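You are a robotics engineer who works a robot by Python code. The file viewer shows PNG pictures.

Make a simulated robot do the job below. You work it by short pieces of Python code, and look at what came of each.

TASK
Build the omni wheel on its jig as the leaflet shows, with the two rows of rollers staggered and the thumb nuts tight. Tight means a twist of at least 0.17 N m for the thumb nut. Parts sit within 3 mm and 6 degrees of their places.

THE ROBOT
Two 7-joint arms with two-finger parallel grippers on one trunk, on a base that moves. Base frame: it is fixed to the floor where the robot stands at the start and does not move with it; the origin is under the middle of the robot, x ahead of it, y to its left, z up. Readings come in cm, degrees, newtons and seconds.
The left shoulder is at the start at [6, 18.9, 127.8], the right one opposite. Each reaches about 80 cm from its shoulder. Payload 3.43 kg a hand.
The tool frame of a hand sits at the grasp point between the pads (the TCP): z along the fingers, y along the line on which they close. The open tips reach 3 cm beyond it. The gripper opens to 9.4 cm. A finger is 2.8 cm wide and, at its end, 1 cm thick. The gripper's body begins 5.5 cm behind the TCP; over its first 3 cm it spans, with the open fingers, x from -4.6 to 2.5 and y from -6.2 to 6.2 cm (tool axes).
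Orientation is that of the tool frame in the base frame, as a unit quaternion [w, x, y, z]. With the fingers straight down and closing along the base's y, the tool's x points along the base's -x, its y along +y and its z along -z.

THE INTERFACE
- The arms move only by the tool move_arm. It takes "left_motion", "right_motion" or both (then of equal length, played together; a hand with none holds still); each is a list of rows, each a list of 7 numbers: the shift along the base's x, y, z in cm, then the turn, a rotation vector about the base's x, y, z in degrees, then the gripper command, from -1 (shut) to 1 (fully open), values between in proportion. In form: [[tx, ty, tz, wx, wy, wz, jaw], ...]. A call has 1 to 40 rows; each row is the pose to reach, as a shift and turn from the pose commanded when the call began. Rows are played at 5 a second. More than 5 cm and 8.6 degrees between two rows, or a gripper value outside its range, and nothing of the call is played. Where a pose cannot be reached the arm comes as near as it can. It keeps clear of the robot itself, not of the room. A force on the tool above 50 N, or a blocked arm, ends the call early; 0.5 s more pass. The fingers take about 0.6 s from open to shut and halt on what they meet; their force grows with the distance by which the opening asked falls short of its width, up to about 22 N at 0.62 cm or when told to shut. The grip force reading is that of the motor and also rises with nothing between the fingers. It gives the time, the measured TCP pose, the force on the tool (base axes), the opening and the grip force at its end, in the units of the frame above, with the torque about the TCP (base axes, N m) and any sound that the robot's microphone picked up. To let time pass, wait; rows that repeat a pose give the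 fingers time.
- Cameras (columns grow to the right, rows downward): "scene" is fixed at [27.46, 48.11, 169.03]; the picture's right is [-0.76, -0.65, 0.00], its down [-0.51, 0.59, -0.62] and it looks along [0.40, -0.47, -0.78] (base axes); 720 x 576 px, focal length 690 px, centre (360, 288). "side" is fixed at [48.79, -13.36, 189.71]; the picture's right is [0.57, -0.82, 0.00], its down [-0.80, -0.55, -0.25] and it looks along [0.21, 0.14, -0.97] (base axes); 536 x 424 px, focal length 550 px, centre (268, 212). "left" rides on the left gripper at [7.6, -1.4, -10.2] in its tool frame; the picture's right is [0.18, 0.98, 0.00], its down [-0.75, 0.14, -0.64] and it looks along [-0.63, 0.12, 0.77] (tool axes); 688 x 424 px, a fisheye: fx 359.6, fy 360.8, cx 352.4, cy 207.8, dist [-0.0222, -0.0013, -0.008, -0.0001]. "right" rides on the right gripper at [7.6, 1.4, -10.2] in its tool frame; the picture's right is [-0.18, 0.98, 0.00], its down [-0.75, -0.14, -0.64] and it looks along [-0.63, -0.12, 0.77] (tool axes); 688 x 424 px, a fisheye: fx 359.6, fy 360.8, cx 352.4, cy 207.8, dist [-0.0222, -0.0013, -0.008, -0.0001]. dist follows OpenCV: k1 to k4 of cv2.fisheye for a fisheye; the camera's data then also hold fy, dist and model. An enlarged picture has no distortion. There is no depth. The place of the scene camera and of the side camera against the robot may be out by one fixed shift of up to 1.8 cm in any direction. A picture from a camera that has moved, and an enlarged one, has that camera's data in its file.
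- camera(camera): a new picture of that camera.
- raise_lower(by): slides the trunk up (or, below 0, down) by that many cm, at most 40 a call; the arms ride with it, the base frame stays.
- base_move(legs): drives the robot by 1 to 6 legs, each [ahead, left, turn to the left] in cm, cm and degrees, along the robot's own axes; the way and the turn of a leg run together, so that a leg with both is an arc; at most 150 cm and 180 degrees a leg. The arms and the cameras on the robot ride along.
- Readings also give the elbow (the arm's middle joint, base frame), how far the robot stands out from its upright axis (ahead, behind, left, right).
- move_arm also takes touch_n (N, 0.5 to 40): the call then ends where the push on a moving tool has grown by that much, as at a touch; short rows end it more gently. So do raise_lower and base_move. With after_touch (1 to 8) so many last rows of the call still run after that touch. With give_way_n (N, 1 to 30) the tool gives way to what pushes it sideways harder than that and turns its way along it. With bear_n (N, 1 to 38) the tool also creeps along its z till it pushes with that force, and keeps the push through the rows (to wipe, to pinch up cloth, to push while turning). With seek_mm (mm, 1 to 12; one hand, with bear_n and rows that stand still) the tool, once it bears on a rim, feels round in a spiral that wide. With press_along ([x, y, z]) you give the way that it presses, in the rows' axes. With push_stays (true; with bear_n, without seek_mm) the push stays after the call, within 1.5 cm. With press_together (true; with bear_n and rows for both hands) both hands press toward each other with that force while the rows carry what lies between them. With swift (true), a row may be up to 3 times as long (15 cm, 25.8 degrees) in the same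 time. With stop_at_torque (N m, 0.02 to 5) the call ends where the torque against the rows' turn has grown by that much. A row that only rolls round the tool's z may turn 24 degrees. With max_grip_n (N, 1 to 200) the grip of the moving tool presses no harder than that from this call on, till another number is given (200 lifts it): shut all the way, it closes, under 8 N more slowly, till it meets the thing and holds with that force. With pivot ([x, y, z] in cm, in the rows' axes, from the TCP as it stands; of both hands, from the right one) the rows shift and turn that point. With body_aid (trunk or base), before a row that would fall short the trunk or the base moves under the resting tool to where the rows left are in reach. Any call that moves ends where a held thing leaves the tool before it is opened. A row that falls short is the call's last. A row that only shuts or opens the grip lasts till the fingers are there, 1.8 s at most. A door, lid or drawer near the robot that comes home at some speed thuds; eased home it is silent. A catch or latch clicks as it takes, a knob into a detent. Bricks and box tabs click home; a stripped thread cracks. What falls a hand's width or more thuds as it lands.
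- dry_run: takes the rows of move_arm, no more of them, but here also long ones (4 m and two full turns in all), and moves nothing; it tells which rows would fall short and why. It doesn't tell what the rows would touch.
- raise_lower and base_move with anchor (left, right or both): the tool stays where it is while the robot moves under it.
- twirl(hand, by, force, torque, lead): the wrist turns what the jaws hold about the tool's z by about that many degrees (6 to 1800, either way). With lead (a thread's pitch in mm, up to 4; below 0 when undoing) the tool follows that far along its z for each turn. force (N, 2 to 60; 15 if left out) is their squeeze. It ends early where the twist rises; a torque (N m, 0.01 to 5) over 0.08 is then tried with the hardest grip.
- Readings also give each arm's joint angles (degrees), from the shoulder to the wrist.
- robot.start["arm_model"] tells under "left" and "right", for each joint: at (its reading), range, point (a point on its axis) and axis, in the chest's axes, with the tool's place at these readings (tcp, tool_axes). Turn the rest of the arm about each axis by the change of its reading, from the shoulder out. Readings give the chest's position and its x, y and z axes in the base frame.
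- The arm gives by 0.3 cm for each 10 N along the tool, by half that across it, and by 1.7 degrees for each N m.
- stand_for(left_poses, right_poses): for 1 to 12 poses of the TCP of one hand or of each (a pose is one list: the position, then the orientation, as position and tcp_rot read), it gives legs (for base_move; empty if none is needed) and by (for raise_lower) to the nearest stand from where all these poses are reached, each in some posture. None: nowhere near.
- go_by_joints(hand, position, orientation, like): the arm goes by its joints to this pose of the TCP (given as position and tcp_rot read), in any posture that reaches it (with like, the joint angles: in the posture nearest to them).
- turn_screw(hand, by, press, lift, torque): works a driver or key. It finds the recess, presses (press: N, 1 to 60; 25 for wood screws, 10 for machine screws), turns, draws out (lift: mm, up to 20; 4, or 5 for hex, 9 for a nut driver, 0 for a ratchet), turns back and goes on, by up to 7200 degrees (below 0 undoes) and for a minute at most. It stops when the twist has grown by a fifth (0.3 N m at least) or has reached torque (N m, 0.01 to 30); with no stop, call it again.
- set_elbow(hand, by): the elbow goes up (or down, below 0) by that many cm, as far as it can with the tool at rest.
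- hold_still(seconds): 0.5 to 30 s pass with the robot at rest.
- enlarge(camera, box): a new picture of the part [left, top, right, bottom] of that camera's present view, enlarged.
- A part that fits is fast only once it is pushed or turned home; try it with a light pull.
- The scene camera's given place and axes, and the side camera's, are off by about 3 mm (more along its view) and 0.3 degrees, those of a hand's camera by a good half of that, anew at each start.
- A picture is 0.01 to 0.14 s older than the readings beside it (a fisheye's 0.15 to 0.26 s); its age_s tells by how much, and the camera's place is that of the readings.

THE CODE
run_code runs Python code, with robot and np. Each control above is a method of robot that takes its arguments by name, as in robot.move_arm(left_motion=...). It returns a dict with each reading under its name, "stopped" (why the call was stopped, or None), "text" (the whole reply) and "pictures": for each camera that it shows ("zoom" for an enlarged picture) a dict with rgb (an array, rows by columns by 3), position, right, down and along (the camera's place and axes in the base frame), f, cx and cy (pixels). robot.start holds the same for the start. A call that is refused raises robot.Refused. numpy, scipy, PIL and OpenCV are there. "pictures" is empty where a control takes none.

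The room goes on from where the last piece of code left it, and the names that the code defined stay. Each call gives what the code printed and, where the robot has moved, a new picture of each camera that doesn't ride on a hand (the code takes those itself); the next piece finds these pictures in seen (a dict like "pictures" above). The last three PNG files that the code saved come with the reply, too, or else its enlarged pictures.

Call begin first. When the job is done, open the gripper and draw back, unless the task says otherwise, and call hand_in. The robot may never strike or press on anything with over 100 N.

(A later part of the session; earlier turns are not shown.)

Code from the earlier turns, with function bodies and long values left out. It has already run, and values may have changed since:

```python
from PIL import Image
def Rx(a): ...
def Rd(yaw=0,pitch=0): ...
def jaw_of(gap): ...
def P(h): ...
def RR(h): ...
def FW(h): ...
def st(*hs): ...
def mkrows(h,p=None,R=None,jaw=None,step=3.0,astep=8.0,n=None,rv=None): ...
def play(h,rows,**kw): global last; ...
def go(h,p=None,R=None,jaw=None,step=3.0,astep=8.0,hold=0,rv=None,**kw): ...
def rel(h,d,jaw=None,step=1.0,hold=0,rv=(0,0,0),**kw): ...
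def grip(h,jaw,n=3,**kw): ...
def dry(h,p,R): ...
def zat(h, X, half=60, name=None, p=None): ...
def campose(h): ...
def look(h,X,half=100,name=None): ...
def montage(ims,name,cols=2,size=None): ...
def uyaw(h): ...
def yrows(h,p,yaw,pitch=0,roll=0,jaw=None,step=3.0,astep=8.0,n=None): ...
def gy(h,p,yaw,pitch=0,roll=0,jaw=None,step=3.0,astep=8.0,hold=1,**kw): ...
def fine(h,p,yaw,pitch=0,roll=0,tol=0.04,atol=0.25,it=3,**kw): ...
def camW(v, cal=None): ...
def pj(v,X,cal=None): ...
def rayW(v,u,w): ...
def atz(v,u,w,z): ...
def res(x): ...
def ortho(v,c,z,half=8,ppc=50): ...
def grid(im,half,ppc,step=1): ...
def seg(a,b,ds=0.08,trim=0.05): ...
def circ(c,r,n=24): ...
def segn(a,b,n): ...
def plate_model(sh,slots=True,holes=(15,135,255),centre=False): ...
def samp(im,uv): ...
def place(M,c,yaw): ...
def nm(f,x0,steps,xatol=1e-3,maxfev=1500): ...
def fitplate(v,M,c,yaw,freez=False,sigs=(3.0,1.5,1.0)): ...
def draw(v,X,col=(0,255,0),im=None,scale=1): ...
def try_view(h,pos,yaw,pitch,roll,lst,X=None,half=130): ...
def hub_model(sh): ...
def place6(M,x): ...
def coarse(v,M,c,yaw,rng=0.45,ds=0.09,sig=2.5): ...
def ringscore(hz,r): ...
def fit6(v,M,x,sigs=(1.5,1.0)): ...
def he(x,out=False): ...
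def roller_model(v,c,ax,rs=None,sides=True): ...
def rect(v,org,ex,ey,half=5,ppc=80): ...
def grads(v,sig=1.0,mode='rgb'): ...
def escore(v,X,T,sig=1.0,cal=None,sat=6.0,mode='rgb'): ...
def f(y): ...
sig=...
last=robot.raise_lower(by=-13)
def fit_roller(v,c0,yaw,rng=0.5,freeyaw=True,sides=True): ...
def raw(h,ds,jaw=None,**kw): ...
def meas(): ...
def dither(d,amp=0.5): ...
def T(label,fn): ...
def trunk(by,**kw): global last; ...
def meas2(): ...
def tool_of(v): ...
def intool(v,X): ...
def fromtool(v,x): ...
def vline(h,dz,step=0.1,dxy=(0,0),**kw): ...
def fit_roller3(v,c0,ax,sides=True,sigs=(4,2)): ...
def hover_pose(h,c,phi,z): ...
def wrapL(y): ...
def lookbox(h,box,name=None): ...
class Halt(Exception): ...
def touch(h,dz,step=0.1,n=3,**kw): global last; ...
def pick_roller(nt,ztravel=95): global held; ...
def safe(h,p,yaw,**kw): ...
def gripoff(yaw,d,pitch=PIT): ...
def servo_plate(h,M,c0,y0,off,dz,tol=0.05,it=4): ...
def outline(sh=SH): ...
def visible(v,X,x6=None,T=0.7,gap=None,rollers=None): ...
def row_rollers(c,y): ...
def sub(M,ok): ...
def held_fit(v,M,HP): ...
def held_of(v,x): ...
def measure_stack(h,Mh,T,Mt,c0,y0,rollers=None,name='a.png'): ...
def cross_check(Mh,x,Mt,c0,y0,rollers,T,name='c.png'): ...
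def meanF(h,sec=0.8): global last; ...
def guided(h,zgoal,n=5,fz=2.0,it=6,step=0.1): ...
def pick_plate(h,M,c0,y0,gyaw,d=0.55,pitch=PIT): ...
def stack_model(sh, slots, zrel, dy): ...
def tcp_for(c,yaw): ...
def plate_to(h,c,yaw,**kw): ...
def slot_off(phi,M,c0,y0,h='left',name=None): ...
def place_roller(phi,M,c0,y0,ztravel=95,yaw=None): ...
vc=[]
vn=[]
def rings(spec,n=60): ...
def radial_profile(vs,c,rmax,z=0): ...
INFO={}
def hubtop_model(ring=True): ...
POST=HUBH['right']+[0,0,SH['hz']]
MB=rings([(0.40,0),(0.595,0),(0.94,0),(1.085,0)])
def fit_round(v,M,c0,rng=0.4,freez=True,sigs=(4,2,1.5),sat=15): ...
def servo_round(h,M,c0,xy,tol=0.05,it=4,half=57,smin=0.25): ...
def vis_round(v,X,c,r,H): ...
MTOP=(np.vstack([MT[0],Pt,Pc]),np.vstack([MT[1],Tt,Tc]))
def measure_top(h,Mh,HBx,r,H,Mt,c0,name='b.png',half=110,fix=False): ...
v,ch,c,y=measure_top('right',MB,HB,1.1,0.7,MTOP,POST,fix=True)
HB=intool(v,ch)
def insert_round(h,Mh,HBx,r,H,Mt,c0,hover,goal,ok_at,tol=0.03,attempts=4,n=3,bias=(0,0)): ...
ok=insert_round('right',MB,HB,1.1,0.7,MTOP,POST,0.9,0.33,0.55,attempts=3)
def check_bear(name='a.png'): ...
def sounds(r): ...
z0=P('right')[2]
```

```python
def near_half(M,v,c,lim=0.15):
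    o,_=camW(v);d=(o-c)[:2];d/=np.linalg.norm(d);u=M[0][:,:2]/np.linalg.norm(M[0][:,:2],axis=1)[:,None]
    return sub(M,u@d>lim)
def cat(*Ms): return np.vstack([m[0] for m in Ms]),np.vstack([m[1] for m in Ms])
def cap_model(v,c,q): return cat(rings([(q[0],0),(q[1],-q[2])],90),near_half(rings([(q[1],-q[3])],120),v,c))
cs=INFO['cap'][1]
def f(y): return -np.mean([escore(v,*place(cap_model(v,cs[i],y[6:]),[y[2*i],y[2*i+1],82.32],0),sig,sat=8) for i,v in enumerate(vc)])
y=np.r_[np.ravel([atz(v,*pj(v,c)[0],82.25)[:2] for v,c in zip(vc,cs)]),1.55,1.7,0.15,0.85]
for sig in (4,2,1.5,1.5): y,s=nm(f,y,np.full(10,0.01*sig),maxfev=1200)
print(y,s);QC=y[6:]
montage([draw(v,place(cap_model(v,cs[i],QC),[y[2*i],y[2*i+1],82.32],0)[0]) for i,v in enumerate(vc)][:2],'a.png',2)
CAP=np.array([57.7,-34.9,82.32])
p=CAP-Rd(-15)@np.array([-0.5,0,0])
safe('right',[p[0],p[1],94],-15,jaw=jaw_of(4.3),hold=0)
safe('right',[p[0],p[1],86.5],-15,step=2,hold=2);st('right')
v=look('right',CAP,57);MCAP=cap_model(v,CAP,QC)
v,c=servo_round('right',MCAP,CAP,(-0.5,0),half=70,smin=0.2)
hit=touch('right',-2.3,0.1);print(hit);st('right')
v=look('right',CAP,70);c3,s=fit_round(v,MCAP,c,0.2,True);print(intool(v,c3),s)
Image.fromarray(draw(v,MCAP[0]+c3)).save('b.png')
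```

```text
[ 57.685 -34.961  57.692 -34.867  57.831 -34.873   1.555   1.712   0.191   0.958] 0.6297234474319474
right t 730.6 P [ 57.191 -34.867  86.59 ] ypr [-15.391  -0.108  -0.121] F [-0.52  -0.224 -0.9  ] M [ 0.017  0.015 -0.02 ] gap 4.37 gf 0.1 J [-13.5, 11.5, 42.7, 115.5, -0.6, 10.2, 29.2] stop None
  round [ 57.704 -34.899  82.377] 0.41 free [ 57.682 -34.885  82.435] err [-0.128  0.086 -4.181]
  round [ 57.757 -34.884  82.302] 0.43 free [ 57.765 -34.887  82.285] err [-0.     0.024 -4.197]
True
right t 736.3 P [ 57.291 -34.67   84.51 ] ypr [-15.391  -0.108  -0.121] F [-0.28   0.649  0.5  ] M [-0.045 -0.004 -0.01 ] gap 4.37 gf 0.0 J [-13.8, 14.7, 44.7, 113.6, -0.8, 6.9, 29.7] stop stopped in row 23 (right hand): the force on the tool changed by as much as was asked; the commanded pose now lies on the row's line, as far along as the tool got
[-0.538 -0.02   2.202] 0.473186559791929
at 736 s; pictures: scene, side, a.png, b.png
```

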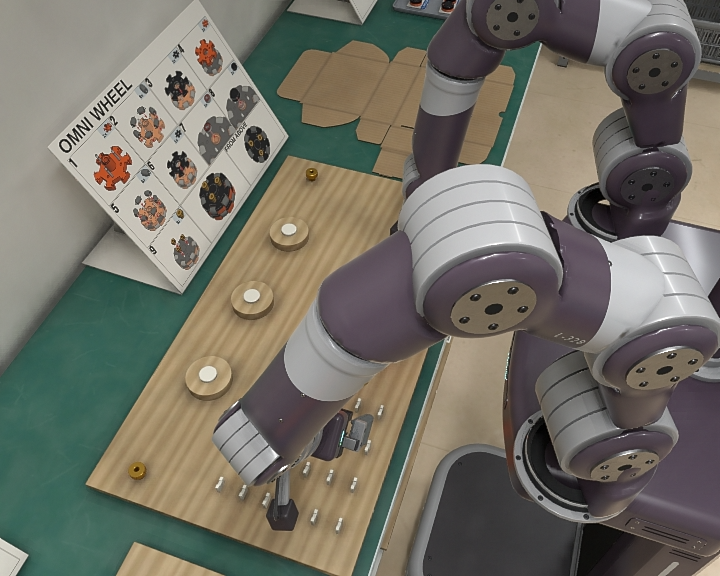

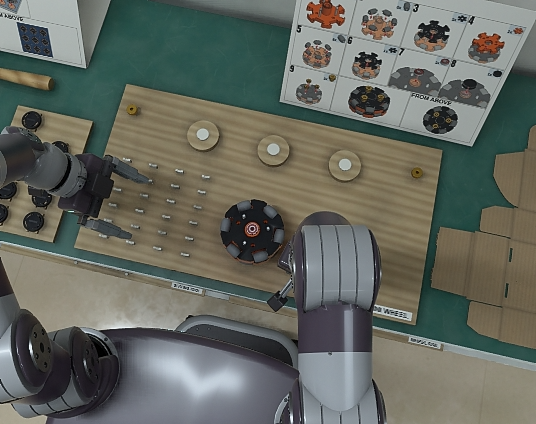

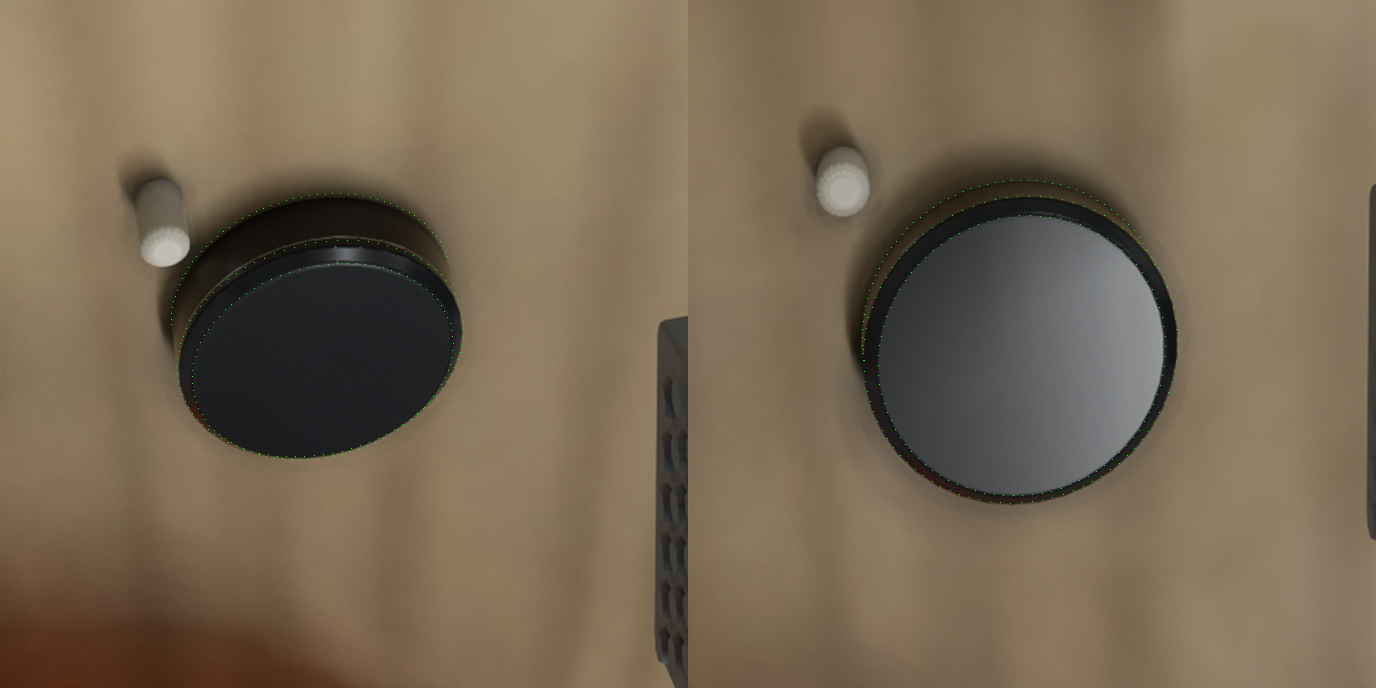

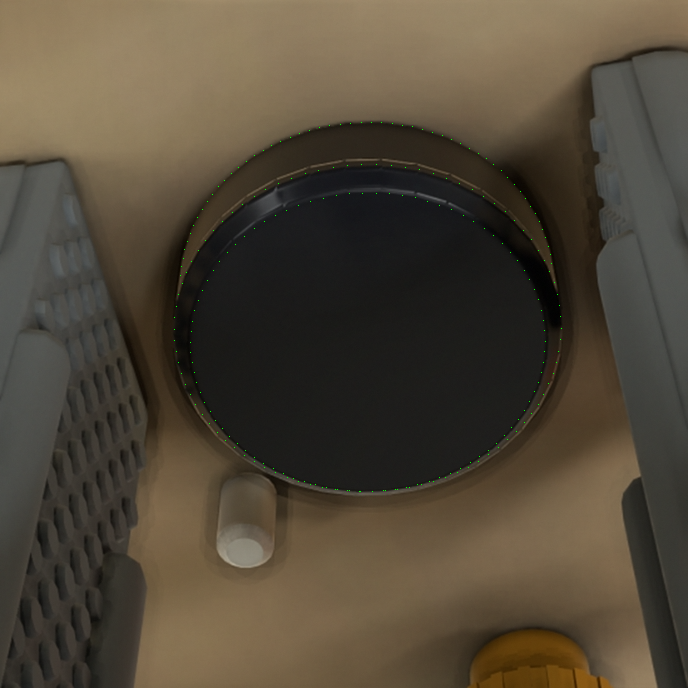

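```python
QC=QC*0.993
raw('right',[[0,0,0.35],[0,0,0.15],[0,0,0.15]])
grip('right',-1,n=4,max_grip_n=18);st('right')
vline('right',2,0.4)
v=look('right',P('right')+RR('right')@np.array([-0.5,0,2.3]),70);c0=fromtool(v,[-0.48,-0.03,2.25]);MCAP=cap_model(v,c0,QC)
Mm=sub(MCAP,visible(v,MCAP[0]+c0,gap=last['right_finger_gap']+0.4))
c3,s=fit_round(v,Mm,c0,0.15,True);HC=intool(v,c3);print(HC,s)
Image.fromarray(draw(v,Mm[0]+c3)).save('a.png')
safe('right',P('right')+[0,0,8],-15,hold=0)
p=POST-Rd(-15)@HC
safe('right',p+[0,0,4.5],-15,hold=0)
safe('right',p+[0,0,2.2],-15,step=1,hold=2);st('right')
v,ch,c,y=measure_top('right',MCAP,HC,1.7,0.95,MTOP,POST,fix=True)
w=look('left',POST+[0,0,1],57,'c.png')
```

```text
right t 738.4 P [ 57.18  -34.787  84.55 ] ypr [-15.391   0.013  -0.229] F [-0.13  -0.056  0.3  ] M [-0.007 -0.019  0.01 ] gap 3.31 gf 16.9 J [-13.7, 14.6, 44.5, 113.6, -1.1, 7.3, 29.8] stop None
[-0.431 -0.048  2.195] 0.4654210702354493
right t 743.5 P [ 61.897 -23.448  92.59 ] ypr [-15.276  -0.095  -0.35 ] F [-0.557 -0.317  0.2  ] M [-0.004 -0.009  0.   ] gap 3.31 gf 16.9 J [-30.3, 15.8, 30.7, 103.6, -0.6, 29.9, 46.0] stop None
held [-0.43  -0.036  2.195] 0.43 | target [ 62.264 -23.423  88.2  ] -0.28 0.61 | err [ 0.002  0.158 -2.073]
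at 744 s; pictures: scene, side, a.png, b.png, c.png
```

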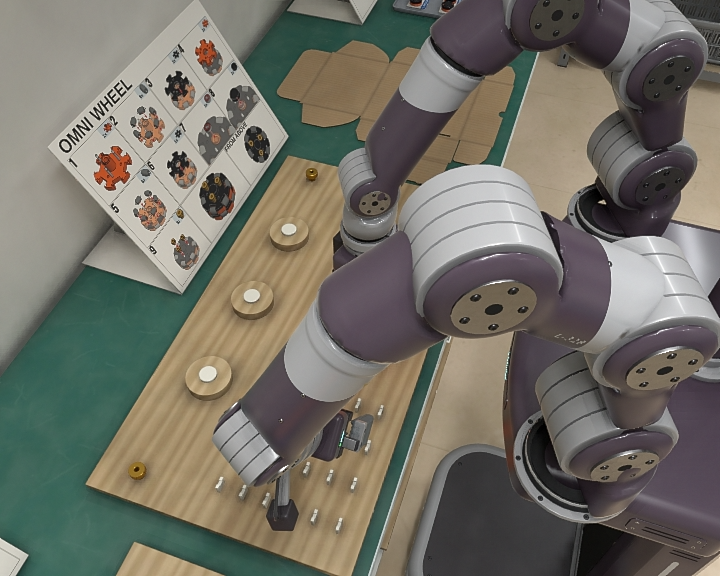

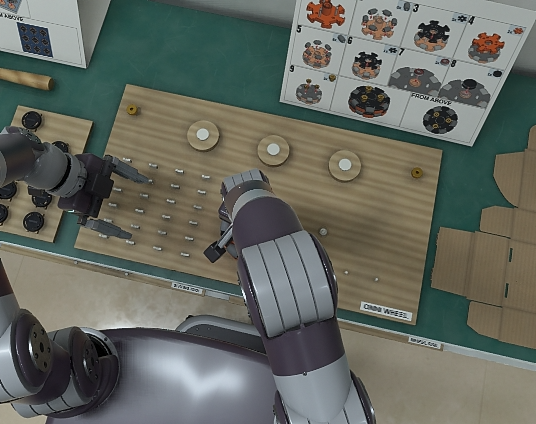

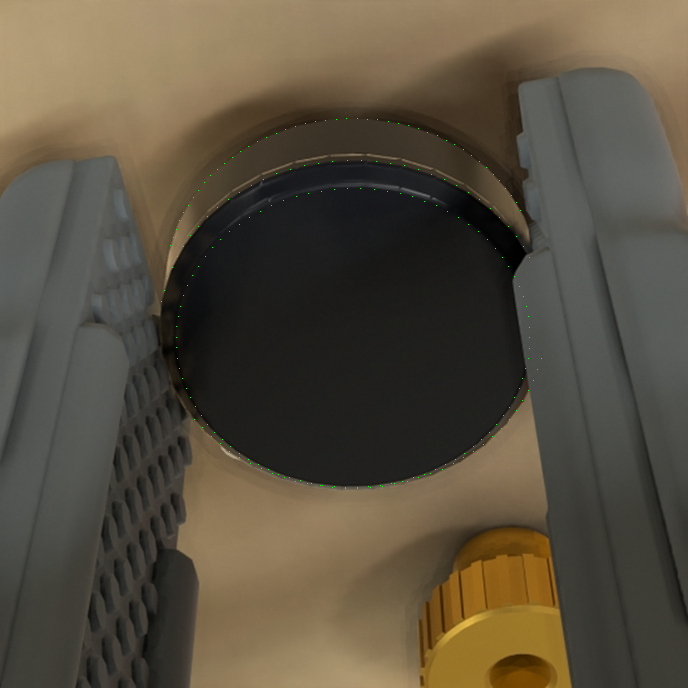

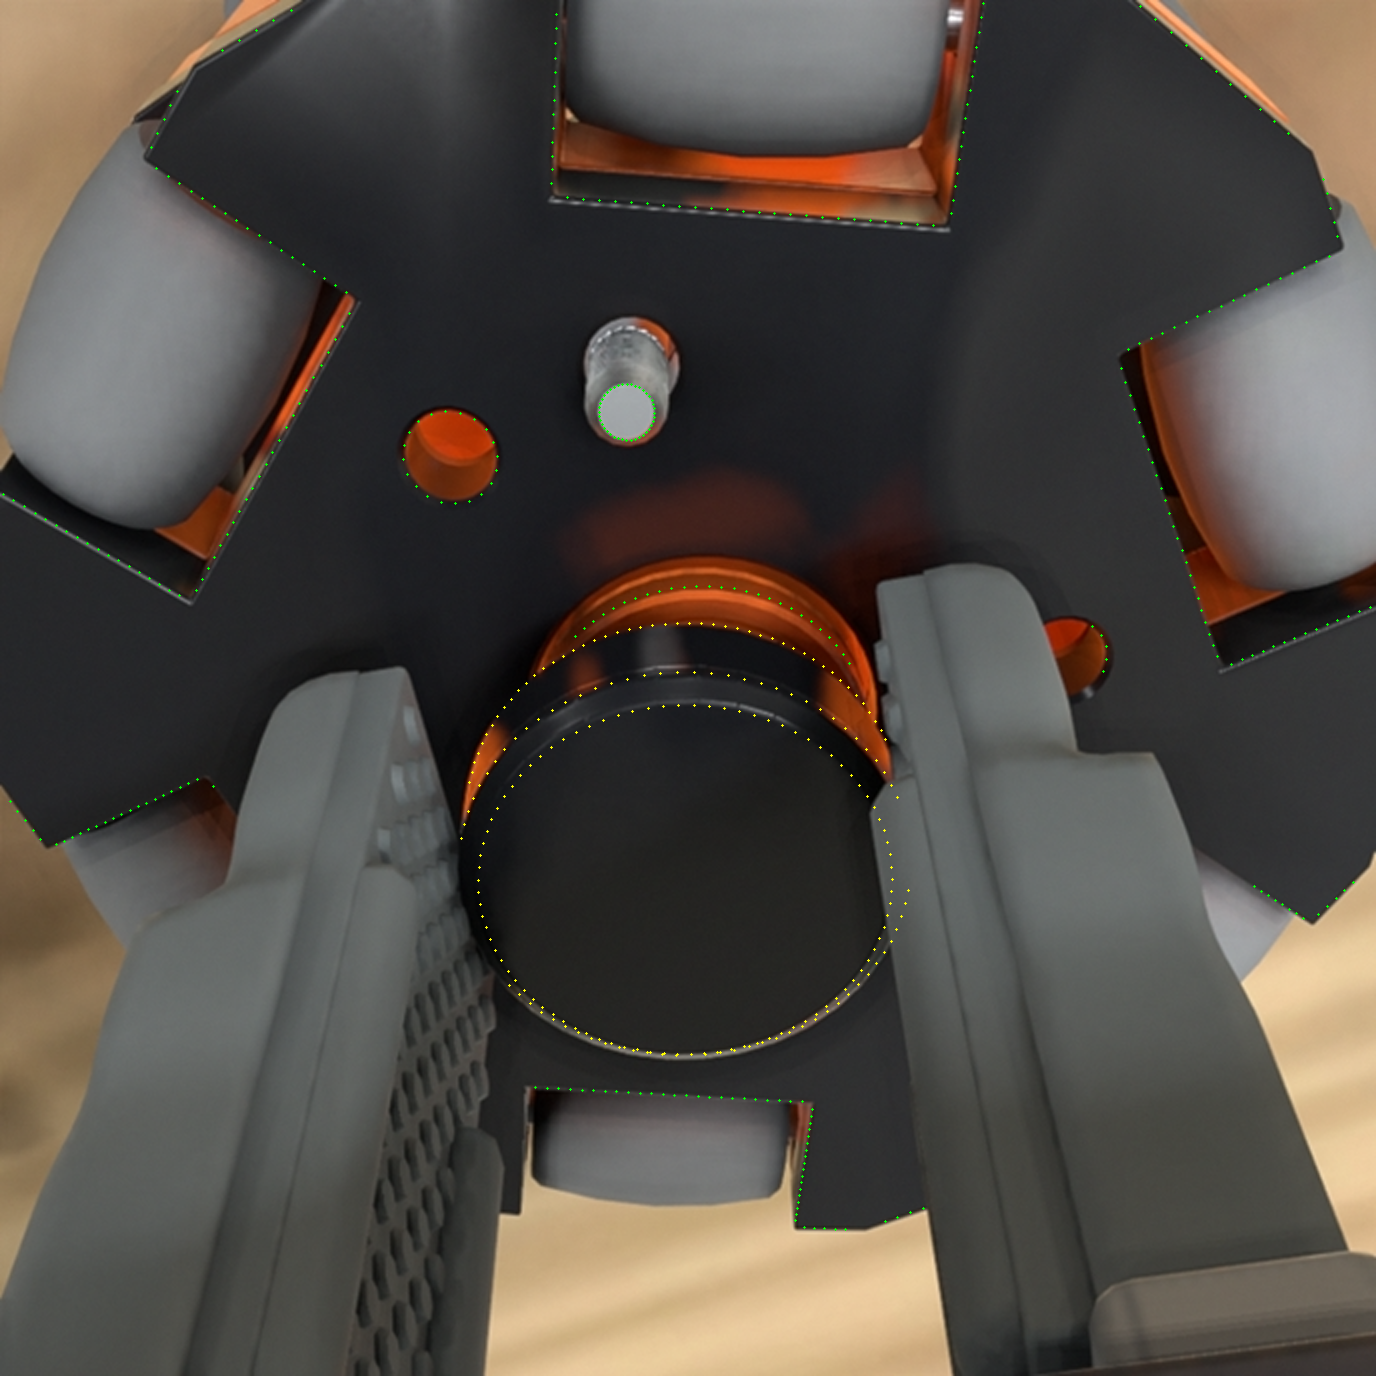

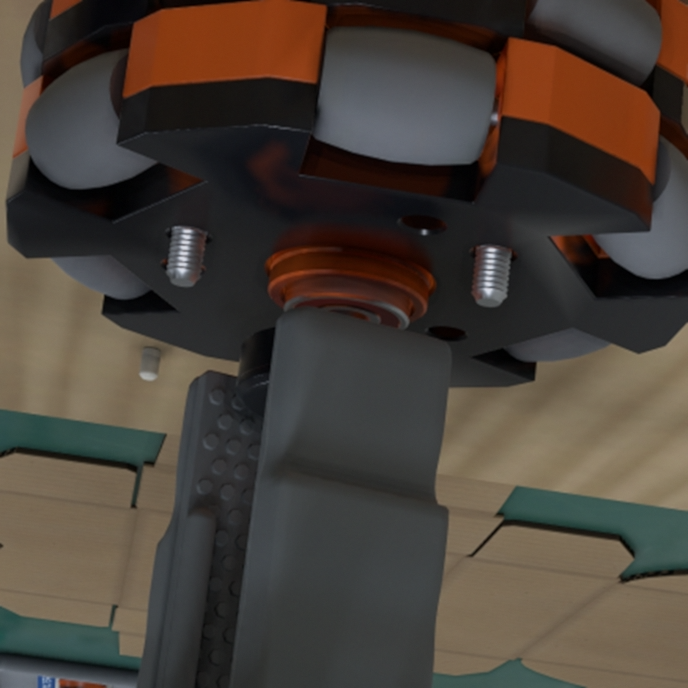

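```python
ok=insert_round('right',MCAP,HC,1.7,0.95,MTOP,POST,1.45,0.45,1.2,attempts=1)
print(ok,sounds(last));st('right')
w=look('left',POST+[0,0,0.5],45,'c.png')
```

```text
held [-0.43  -0.036  2.195] 0.42 | target [ 62.264 -23.423  88.2  ] -0.28 0.6 | err [ 0.002  0.158 -2.073]
held [-0.428 -0.036  2.196] 0.44 | target [ 62.391 -23.613  88.236] -0.13 0.58 | err [ 0.049 -0.058 -1.457]
held [-0.433 -0.033  2.195] 0.43 | target [ 62.319 -23.401  88.255] -0.13 0.56 | err [-0.06   0.044 -1.387]
held [-0.427 -0.036  2.195] 0.43 | target [ 62.284 -23.392  88.268] -0.11 0.56 | err [-0.067  0.004 -1.405]
held [-0.431 -0.035  2.195] 0.43 | target [ 62.282 -23.506  88.168] -0.02 0.58 | err [ 0.019 -0.013 -1.425]
held [-0.426 -0.036  2.195] 0.37 | target [ 62.28  -23.435  88.289] -0.15 0.52 | err [ 0.02   0.014 -0.713]
attempt 0 hit True height 0.7134033296086955 F [0.223 0.019 1.8  ]
True []
right t 750.4 P [ 61.906 -23.344  91.11 ] ypr [-15.276  -0.095  -0.35 ] F [0.223 0.019 1.8  ] M [ 0.015  0.037 -0.01 ] gap 3.31 gf 16.6 J [-30.5, 17.7, 31.6, 102.7, -0.6, 28.0, 46.2] stop stopped in row 17 (right hand): the force on the tool changed by as much as was asked; the commanded pose now lies on the row's line, as far along as the tool got
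at 750 s; pictures: scene, side, b.png, c.png
```

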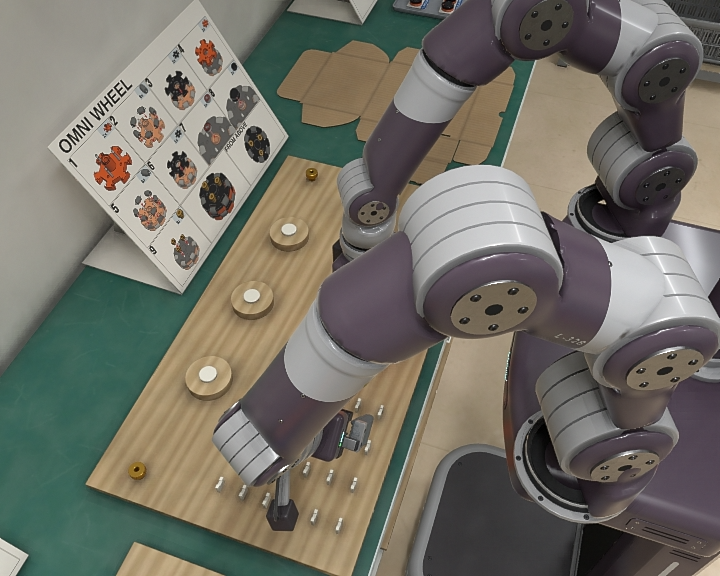

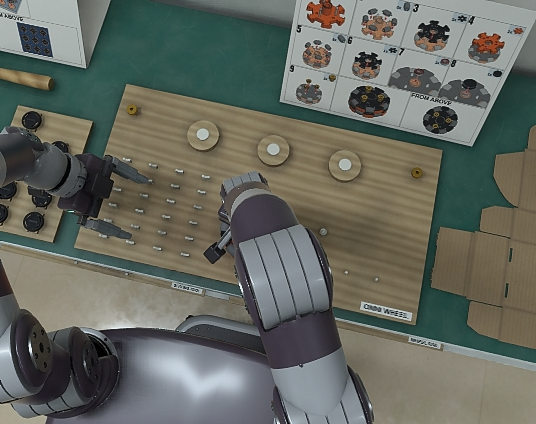

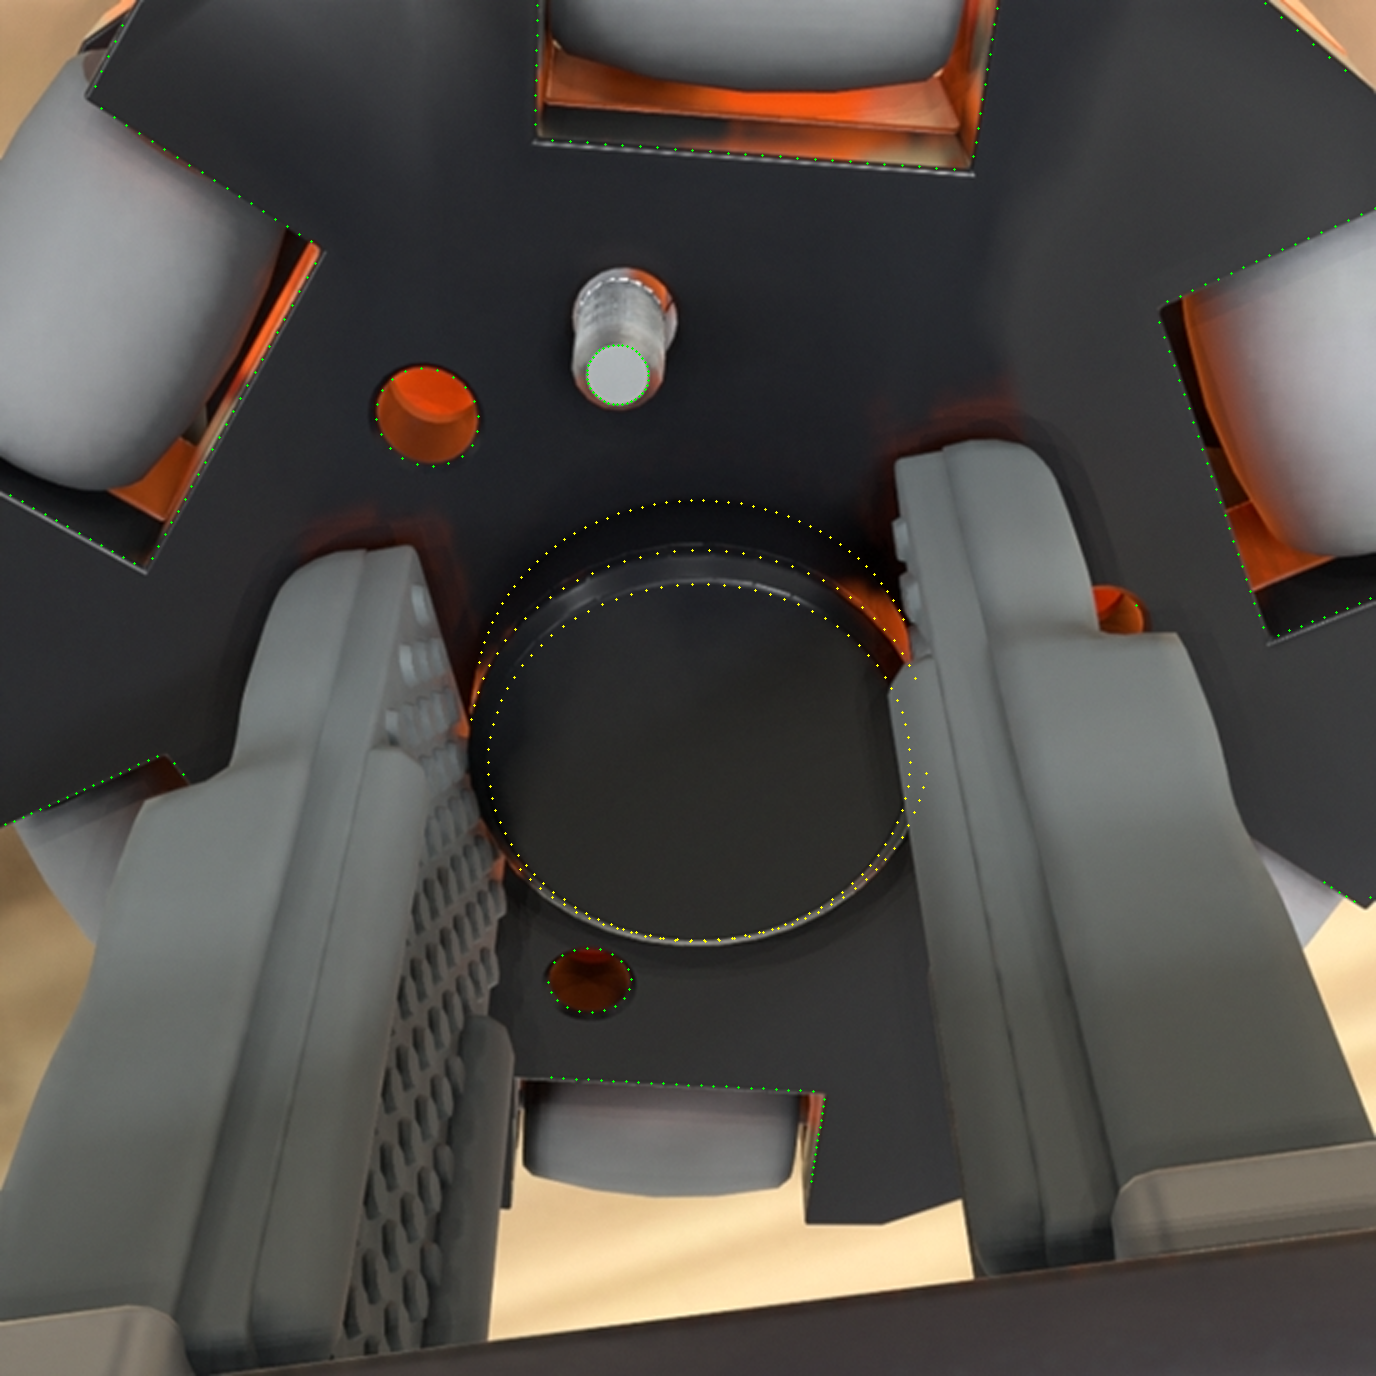

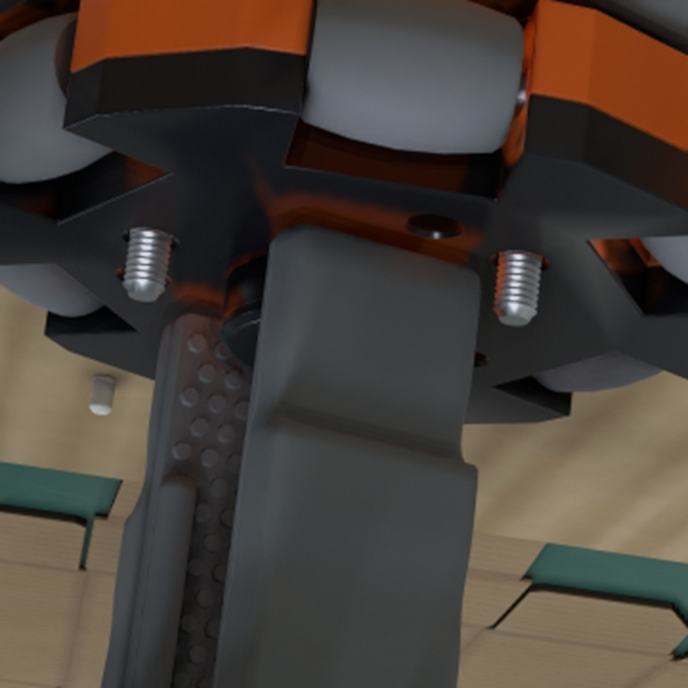

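```python
grip('right',jaw_of(3.9),n=4)
raw('right',[[0,0,z] for z in (0.3,0.6,1,2,3,3,3)])
w1=look('left',POST+[0,0,0.3],40)
grip('right',jaw_of(0.8),n=4)
safe('right',[62.25,-23.47,92.8],-15,step=1,hold=2)
hit=touch('right',-1.3,0.08,3);st('right');z0=P('right')[2]
raw('right',[[0,0,0]]*14,bear_n=22);st('right');print(sounds(last),last.get('right_mean force'))
raw('right',[[0,0,0.6],[0,0,1]]*1)
hit=touch('right',-1.3,0.08,3);print('touch before/after',z0,P('right')[2])
raw('right',[[0,0,1],[0,0,2.5],[0,0,2.5]])
w2=look('left',POST+[0,0,0.3],40);montage([w1['rgb'],w2['rgb']],'c.png',2)
```

```text
right t 759.6 P [ 62.372 -23.443  91.88 ] ypr [-14.933  -0.007   0.114] F [-0.037 -0.093 -0.1  ] M [0.017 0.015 0.04 ] gap 0.83 gf 0.1 J [-29.6, 17.1, 30.8, 102.4, 0.1, 29.5, 44.2] stop stopped in row 17 (right hand): the force on the tool changed by as much as was asked; the commanded pose now lies on the row's line, as far along as the tool got
right t 762.6 P [ 62.383 -23.469  91.83 ] ypr [-14.819  -0.135   0.336] F [-0.126 -2.21  21.4  ] M [ 0.026  0.065 -0.01 ] gap 0.83 gf 0.1 J [-29.5, 17.3, 30.9, 102.3, 0.2, 29.1, 43.9] stop None
[] [-0.28, -0.94, 20.66]
touch before/after 91.88 92.02
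at 766 s; pictures: scene, side, c.png
```

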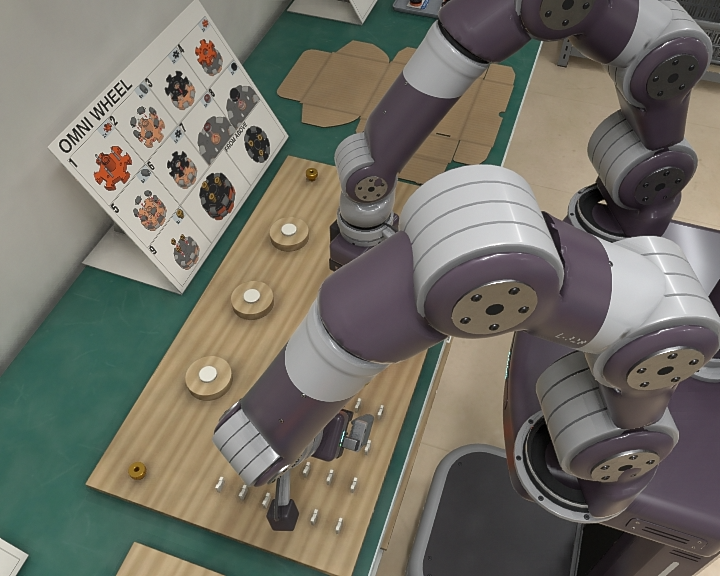

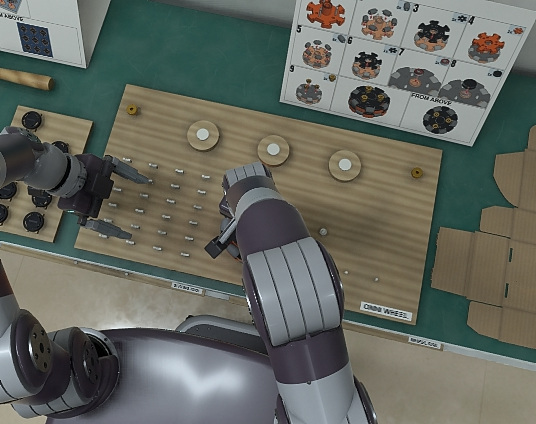

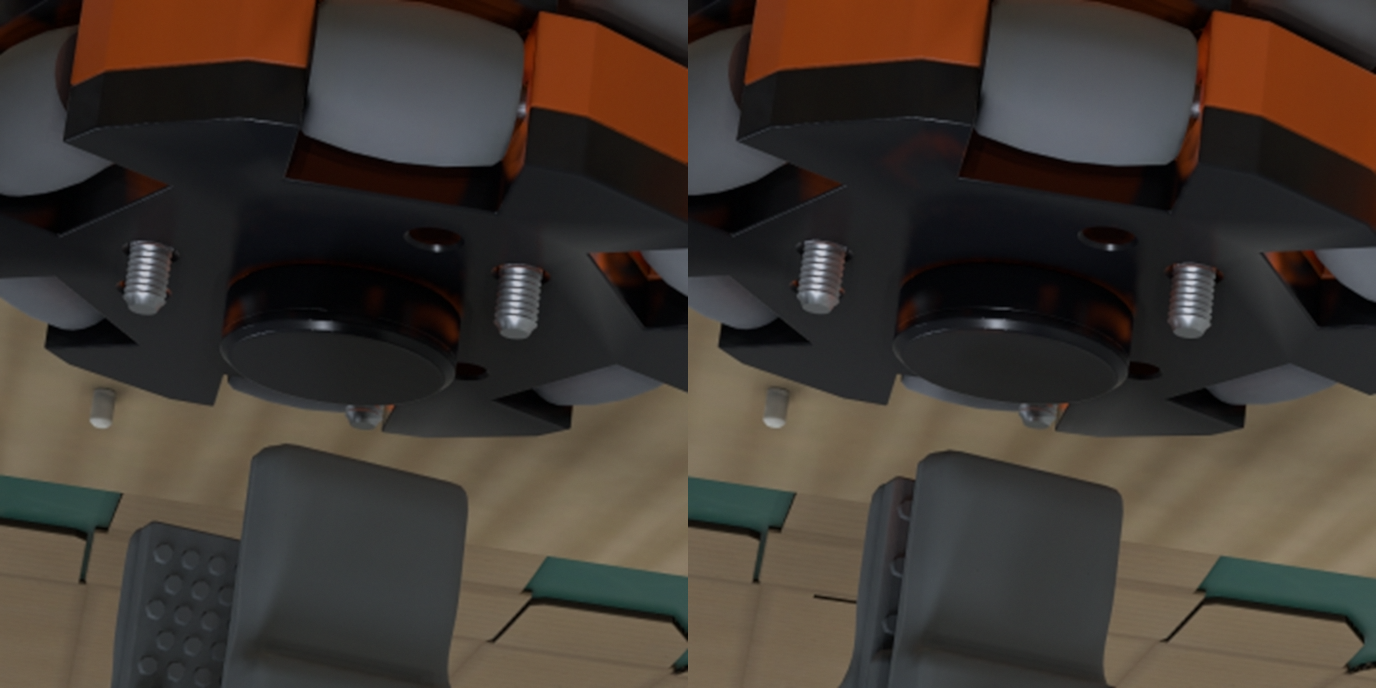

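```python
grip('right',jaw_of(4.0),n=4)
p=POST-Rd(-15)@np.array([-0.5,-0.035,0]);
safe('right',[p[0],p[1],92.6],-15,step=1,hold=2)
v=look('right',POST,110);Mm=sub(MTOP,visible(v,MTOP[0]+POST,gap=4.0)&vis_round(v,MTOP[0]+POST,POST+[0,0,0.68],1.7,0.95))
c,y,s=fitplate(v,Mm,coarse(v,Mm,POST,0,0.27),0,True);t=intool(v,c);print(t,s)
cc,s=fit_round(v,sub(MCAP,visible(v,MCAP[0]+c+[0,0,0.68],gap=4.2)),c+[0,0,0.68],0.05,True);print('cap-post',cc-c,s)
e=c-fromtool(v,[-0.5,-0.035,t[2]]);raw('right',[[e[0],e[1],0]]*2)
hit=touch('right',-(t[2]-2.95),0.1,3);print(hit)
grip('right',-1,n=4,max_grip_n=15);print('F0',meanF('right'));st('right')
hit=touch('right',0.25,0.04,4);print('pull stopped',hit,'F',meanF('right'));st('right')
w=look('left',POST+[0,0,0.3],40,'c.png')
v,ch,c,y=measure_top('right',MCAP,np.array([-0.5,-0.035,2.27]),1.7,0.95,MTOP,POST,fix=False)
```

```text
[-0.408 -0.069  4.329] 0.6099962445587084
cap-post [-0.09   0.006  0.864] 0.39585660397046524
False
F0 [-0.044 -1.328  0.19 ]
right t 773.3 P [ 61.705 -23.253  91.14 ] ypr [-14.819  -0.128   0.222] F [-0.331 -1.913 -0.3  ] M [-0.035 -0.007 -0.01 ] gap 3.33 gf 12.8 J [-30.4, 17.3, 31.7, 102.9, 0.3, 27.8, 44.7] stop None
pull stopped False F [-0.186  0.289 -3.77 ]
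right t 775.7 P [ 61.791 -23.255  91.23 ] ypr [-14.818   0.208   0.357] F [ 0.483  0.131 -3.4  ] M [-0.004  0.045 -0.01 ] gap 3.33 gf 12.4 J [-30.3, 17.1, 31.7, 103.1, 0.5, 27.9, 44.5] stop None
held [-0.573 -0.055  2.391] 0.37 | target [ 62.402 -23.537  88.298] -0.14 0.51 | err [-0.019  0.02  -0.615]
at 776 s; pictures: scene, side, c.png, b.png
```

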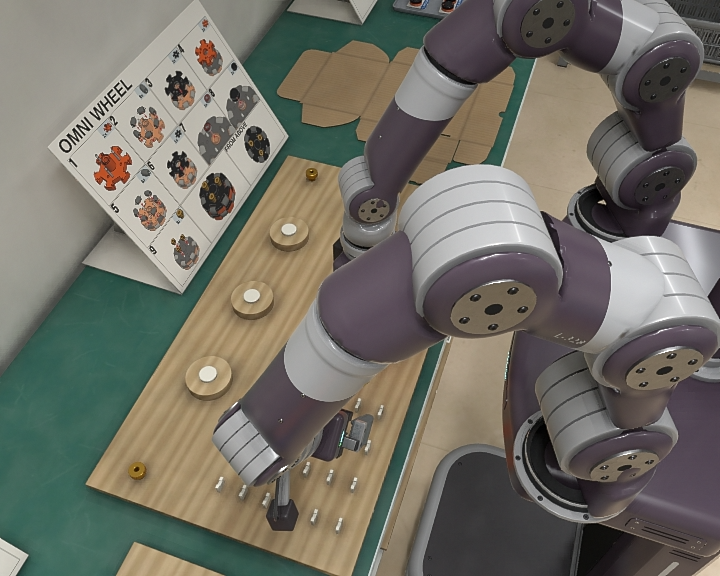

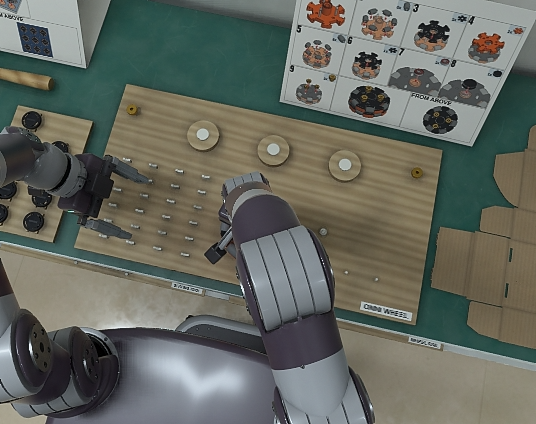

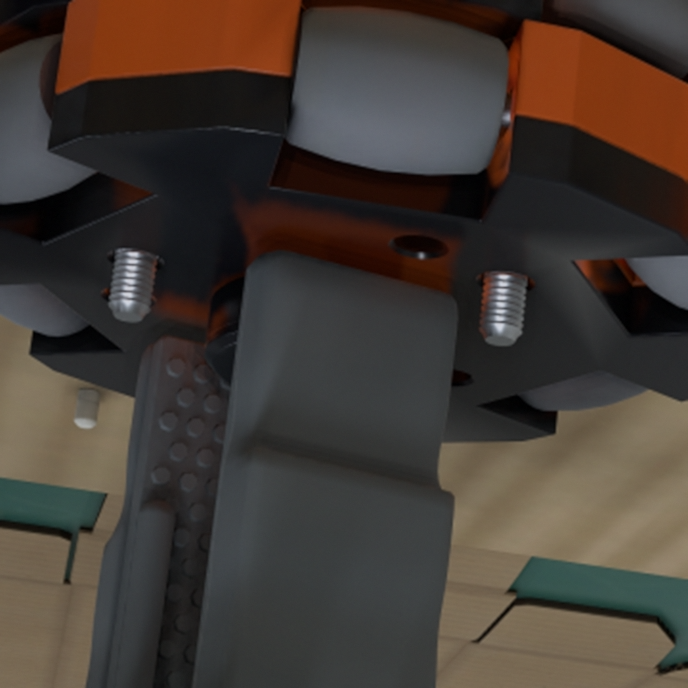

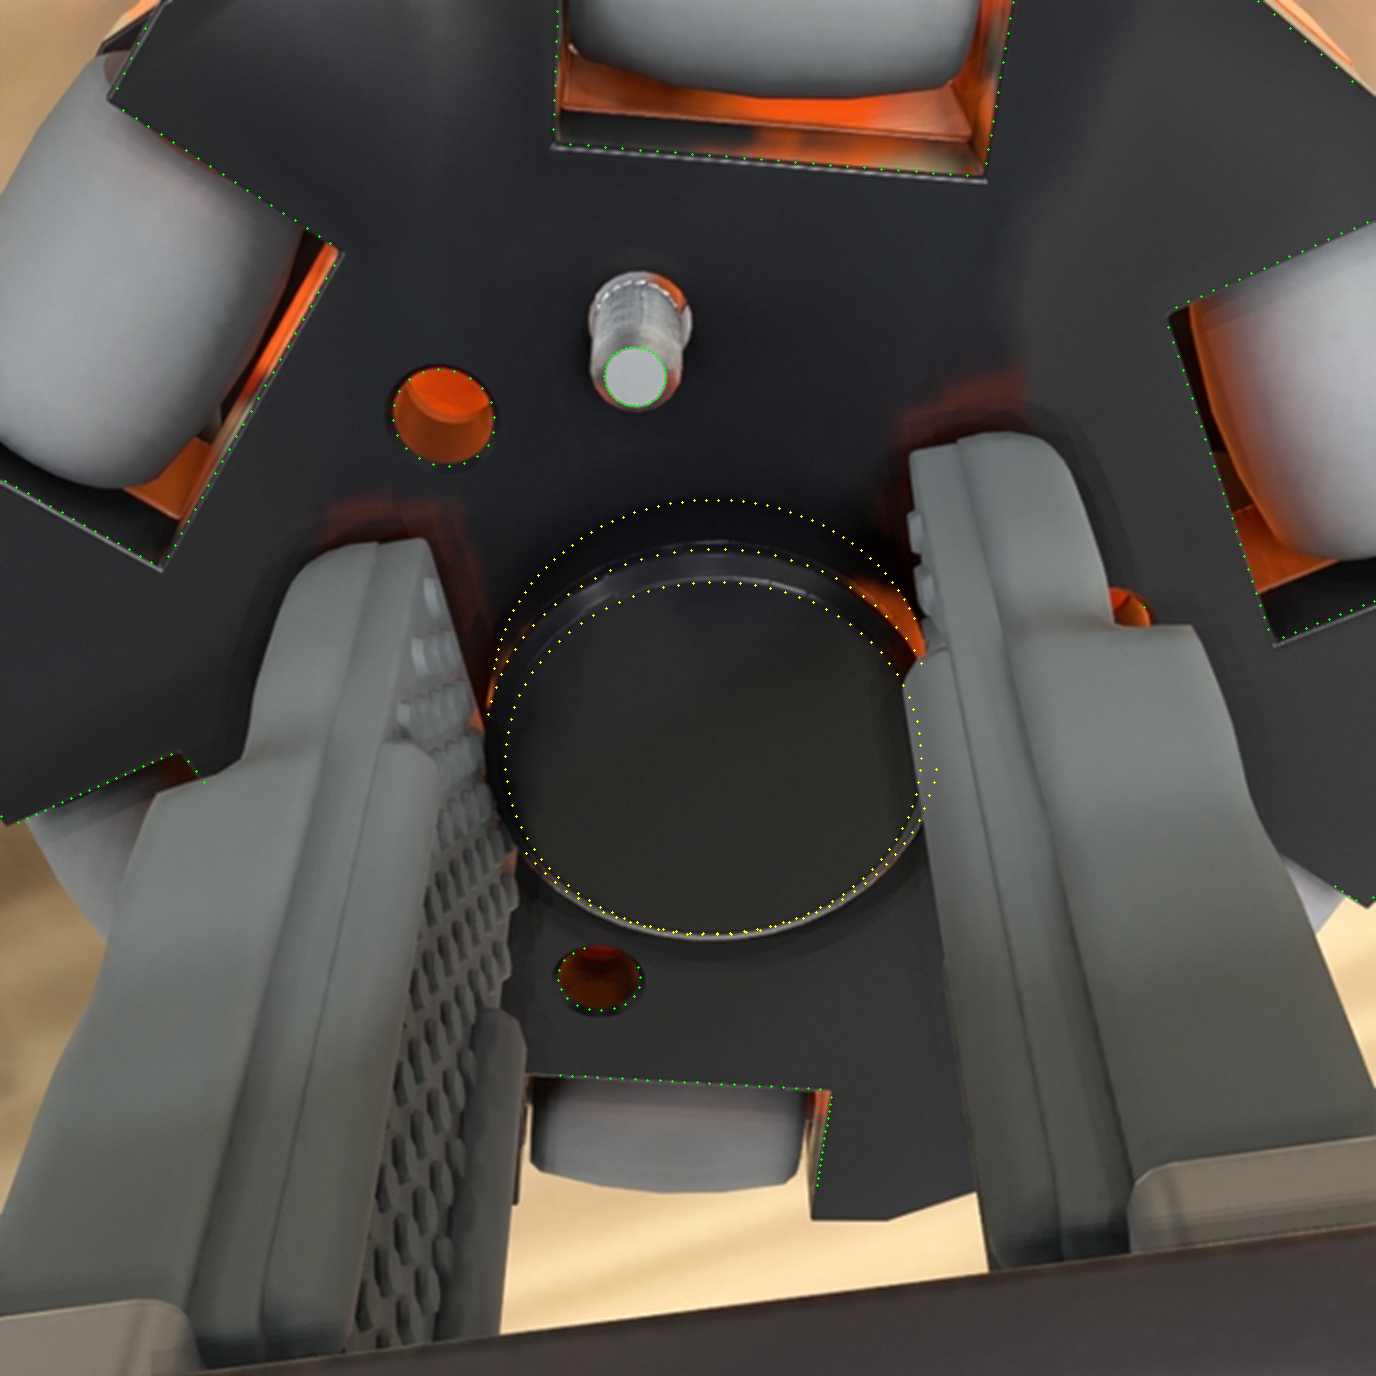

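```python
vline('right',-0.25,0.05);print(meanF('right'))
grip('right',jaw_of(4.0),n=4)
raw('right',[[0,0,z] for z in (0.3,0.6,1,2,3,4,4)])
w=look('left',POST-[0,0,2],60,'c.png')
# nut model from the earlier views
cs=INFO['NM'][1]
def nut_model(v,c,q): return cat(rings([(q[0],0),(q[1],0)],80),near_half(rings([(q[2],-q[3])],60),v,c,0.5))
def f(y): return -np.mean([escore(v,*place(cat(rings([(y[6],0),(y[7],0)],80)),[y[2*i],y[2*i+1],83.35],0),sig,sat=8) for i,v in enumerate(vn)])
y=np.r_[np.ravel([atz(v,*pj(v,c)[0],83.35)[:2] for v,c in zip(vn,cs)]),0.40,1.0]
for sig in (2,1.5): y,s=nm(f,y,np.full(8,0.01*sig),maxfev=1000)
print(y,s)
c0=np.array([y[0],y[1],83.35]);v=vn[0]
G=sorted([(escore(v,*place(near_half(rings([(r,-z)],80),v,c0,0.3),c0,0),1.5,sat=8),r,z) for r in np.arange(0.5,0.8,0.02) for z in np.arange(1.4,2.2,0.03)],reverse=True)[:4];print(np.array(G))
G=sorted([(escore(v,*place(near_half(rings([(r,-z)],80),v,c0,0.1),c0,0),1.5,sat=8),r,z) for r in np.arange(1.0,1.15,0.02) for z in np.arange(0.6,1.2,0.03)],reverse=True)[:4];print(np.array(G))
MN=rings([(y[6],0),(y[7],0)],80)
NM=np.array([62.86,-35.38,83.35])
safe('right',[62.86,-35.38,95],0,jaw=jaw_of(3.2),hold=0)
safe('right',[62.86,-35.38,87.5],0,step=2,hold=2);st('right')
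v,c=servo_round('right',MN,NM,(0,-0.04),smin=0.2)
Image.fromarray(draw(v,MN[0]+c)).save('a.png')
```

```text
[ 0.199 -1.177 -0.22 ]
[ 62.773 -35.511  62.835 -35.383  62.916 -35.364   0.397   1.008] 0.606757869406736
[[0.606 0.64  1.85 ]
 [0.606 0.62  1.88 ]
 [0.591 0.6   1.91 ]
 [0.58  0.66  1.82 ]]
[[0.55  1.08  0.84 ]
 [0.524 1.1   0.81 ]
 [0.514 1.06  0.87 ]
 [0.502 1.08  0.81 ]]
right t 783.4 P [ 62.757 -35.457  87.55 ] ypr [-0.137  0.     0.   ] F [ 0.408  0.484 -0.1  ] M [ 0.009 -0.004 -0.01 ] gap 3.21 gf 0.1 J [-10.1, 17.3, 37.2, 107.0, 0.5, 18.5, 9.6] stop None
  round [ 62.772 -35.34   83.465] 0.27 free [ 62.713 -35.331  83.579] err [ 0.035  0.075 -4.167]
  round [ 62.847 -35.388  83.391] 0.31 free [ 62.827 -35.385  83.432] err [-0.058  0.035 -4.06 ]
  round [ 62.844 -35.399  83.363] 0.32 free [ 62.838 -35.398  83.377] err [-0.05   0.02  -4.098]
  round [ 62.656 -35.478  83.371] 0.32 free [ 62.645 -35.477  83.392] err [ 0.105 -0.049 -4.145]
at 786 s; pictures: scene, side, c.png, a.png
```

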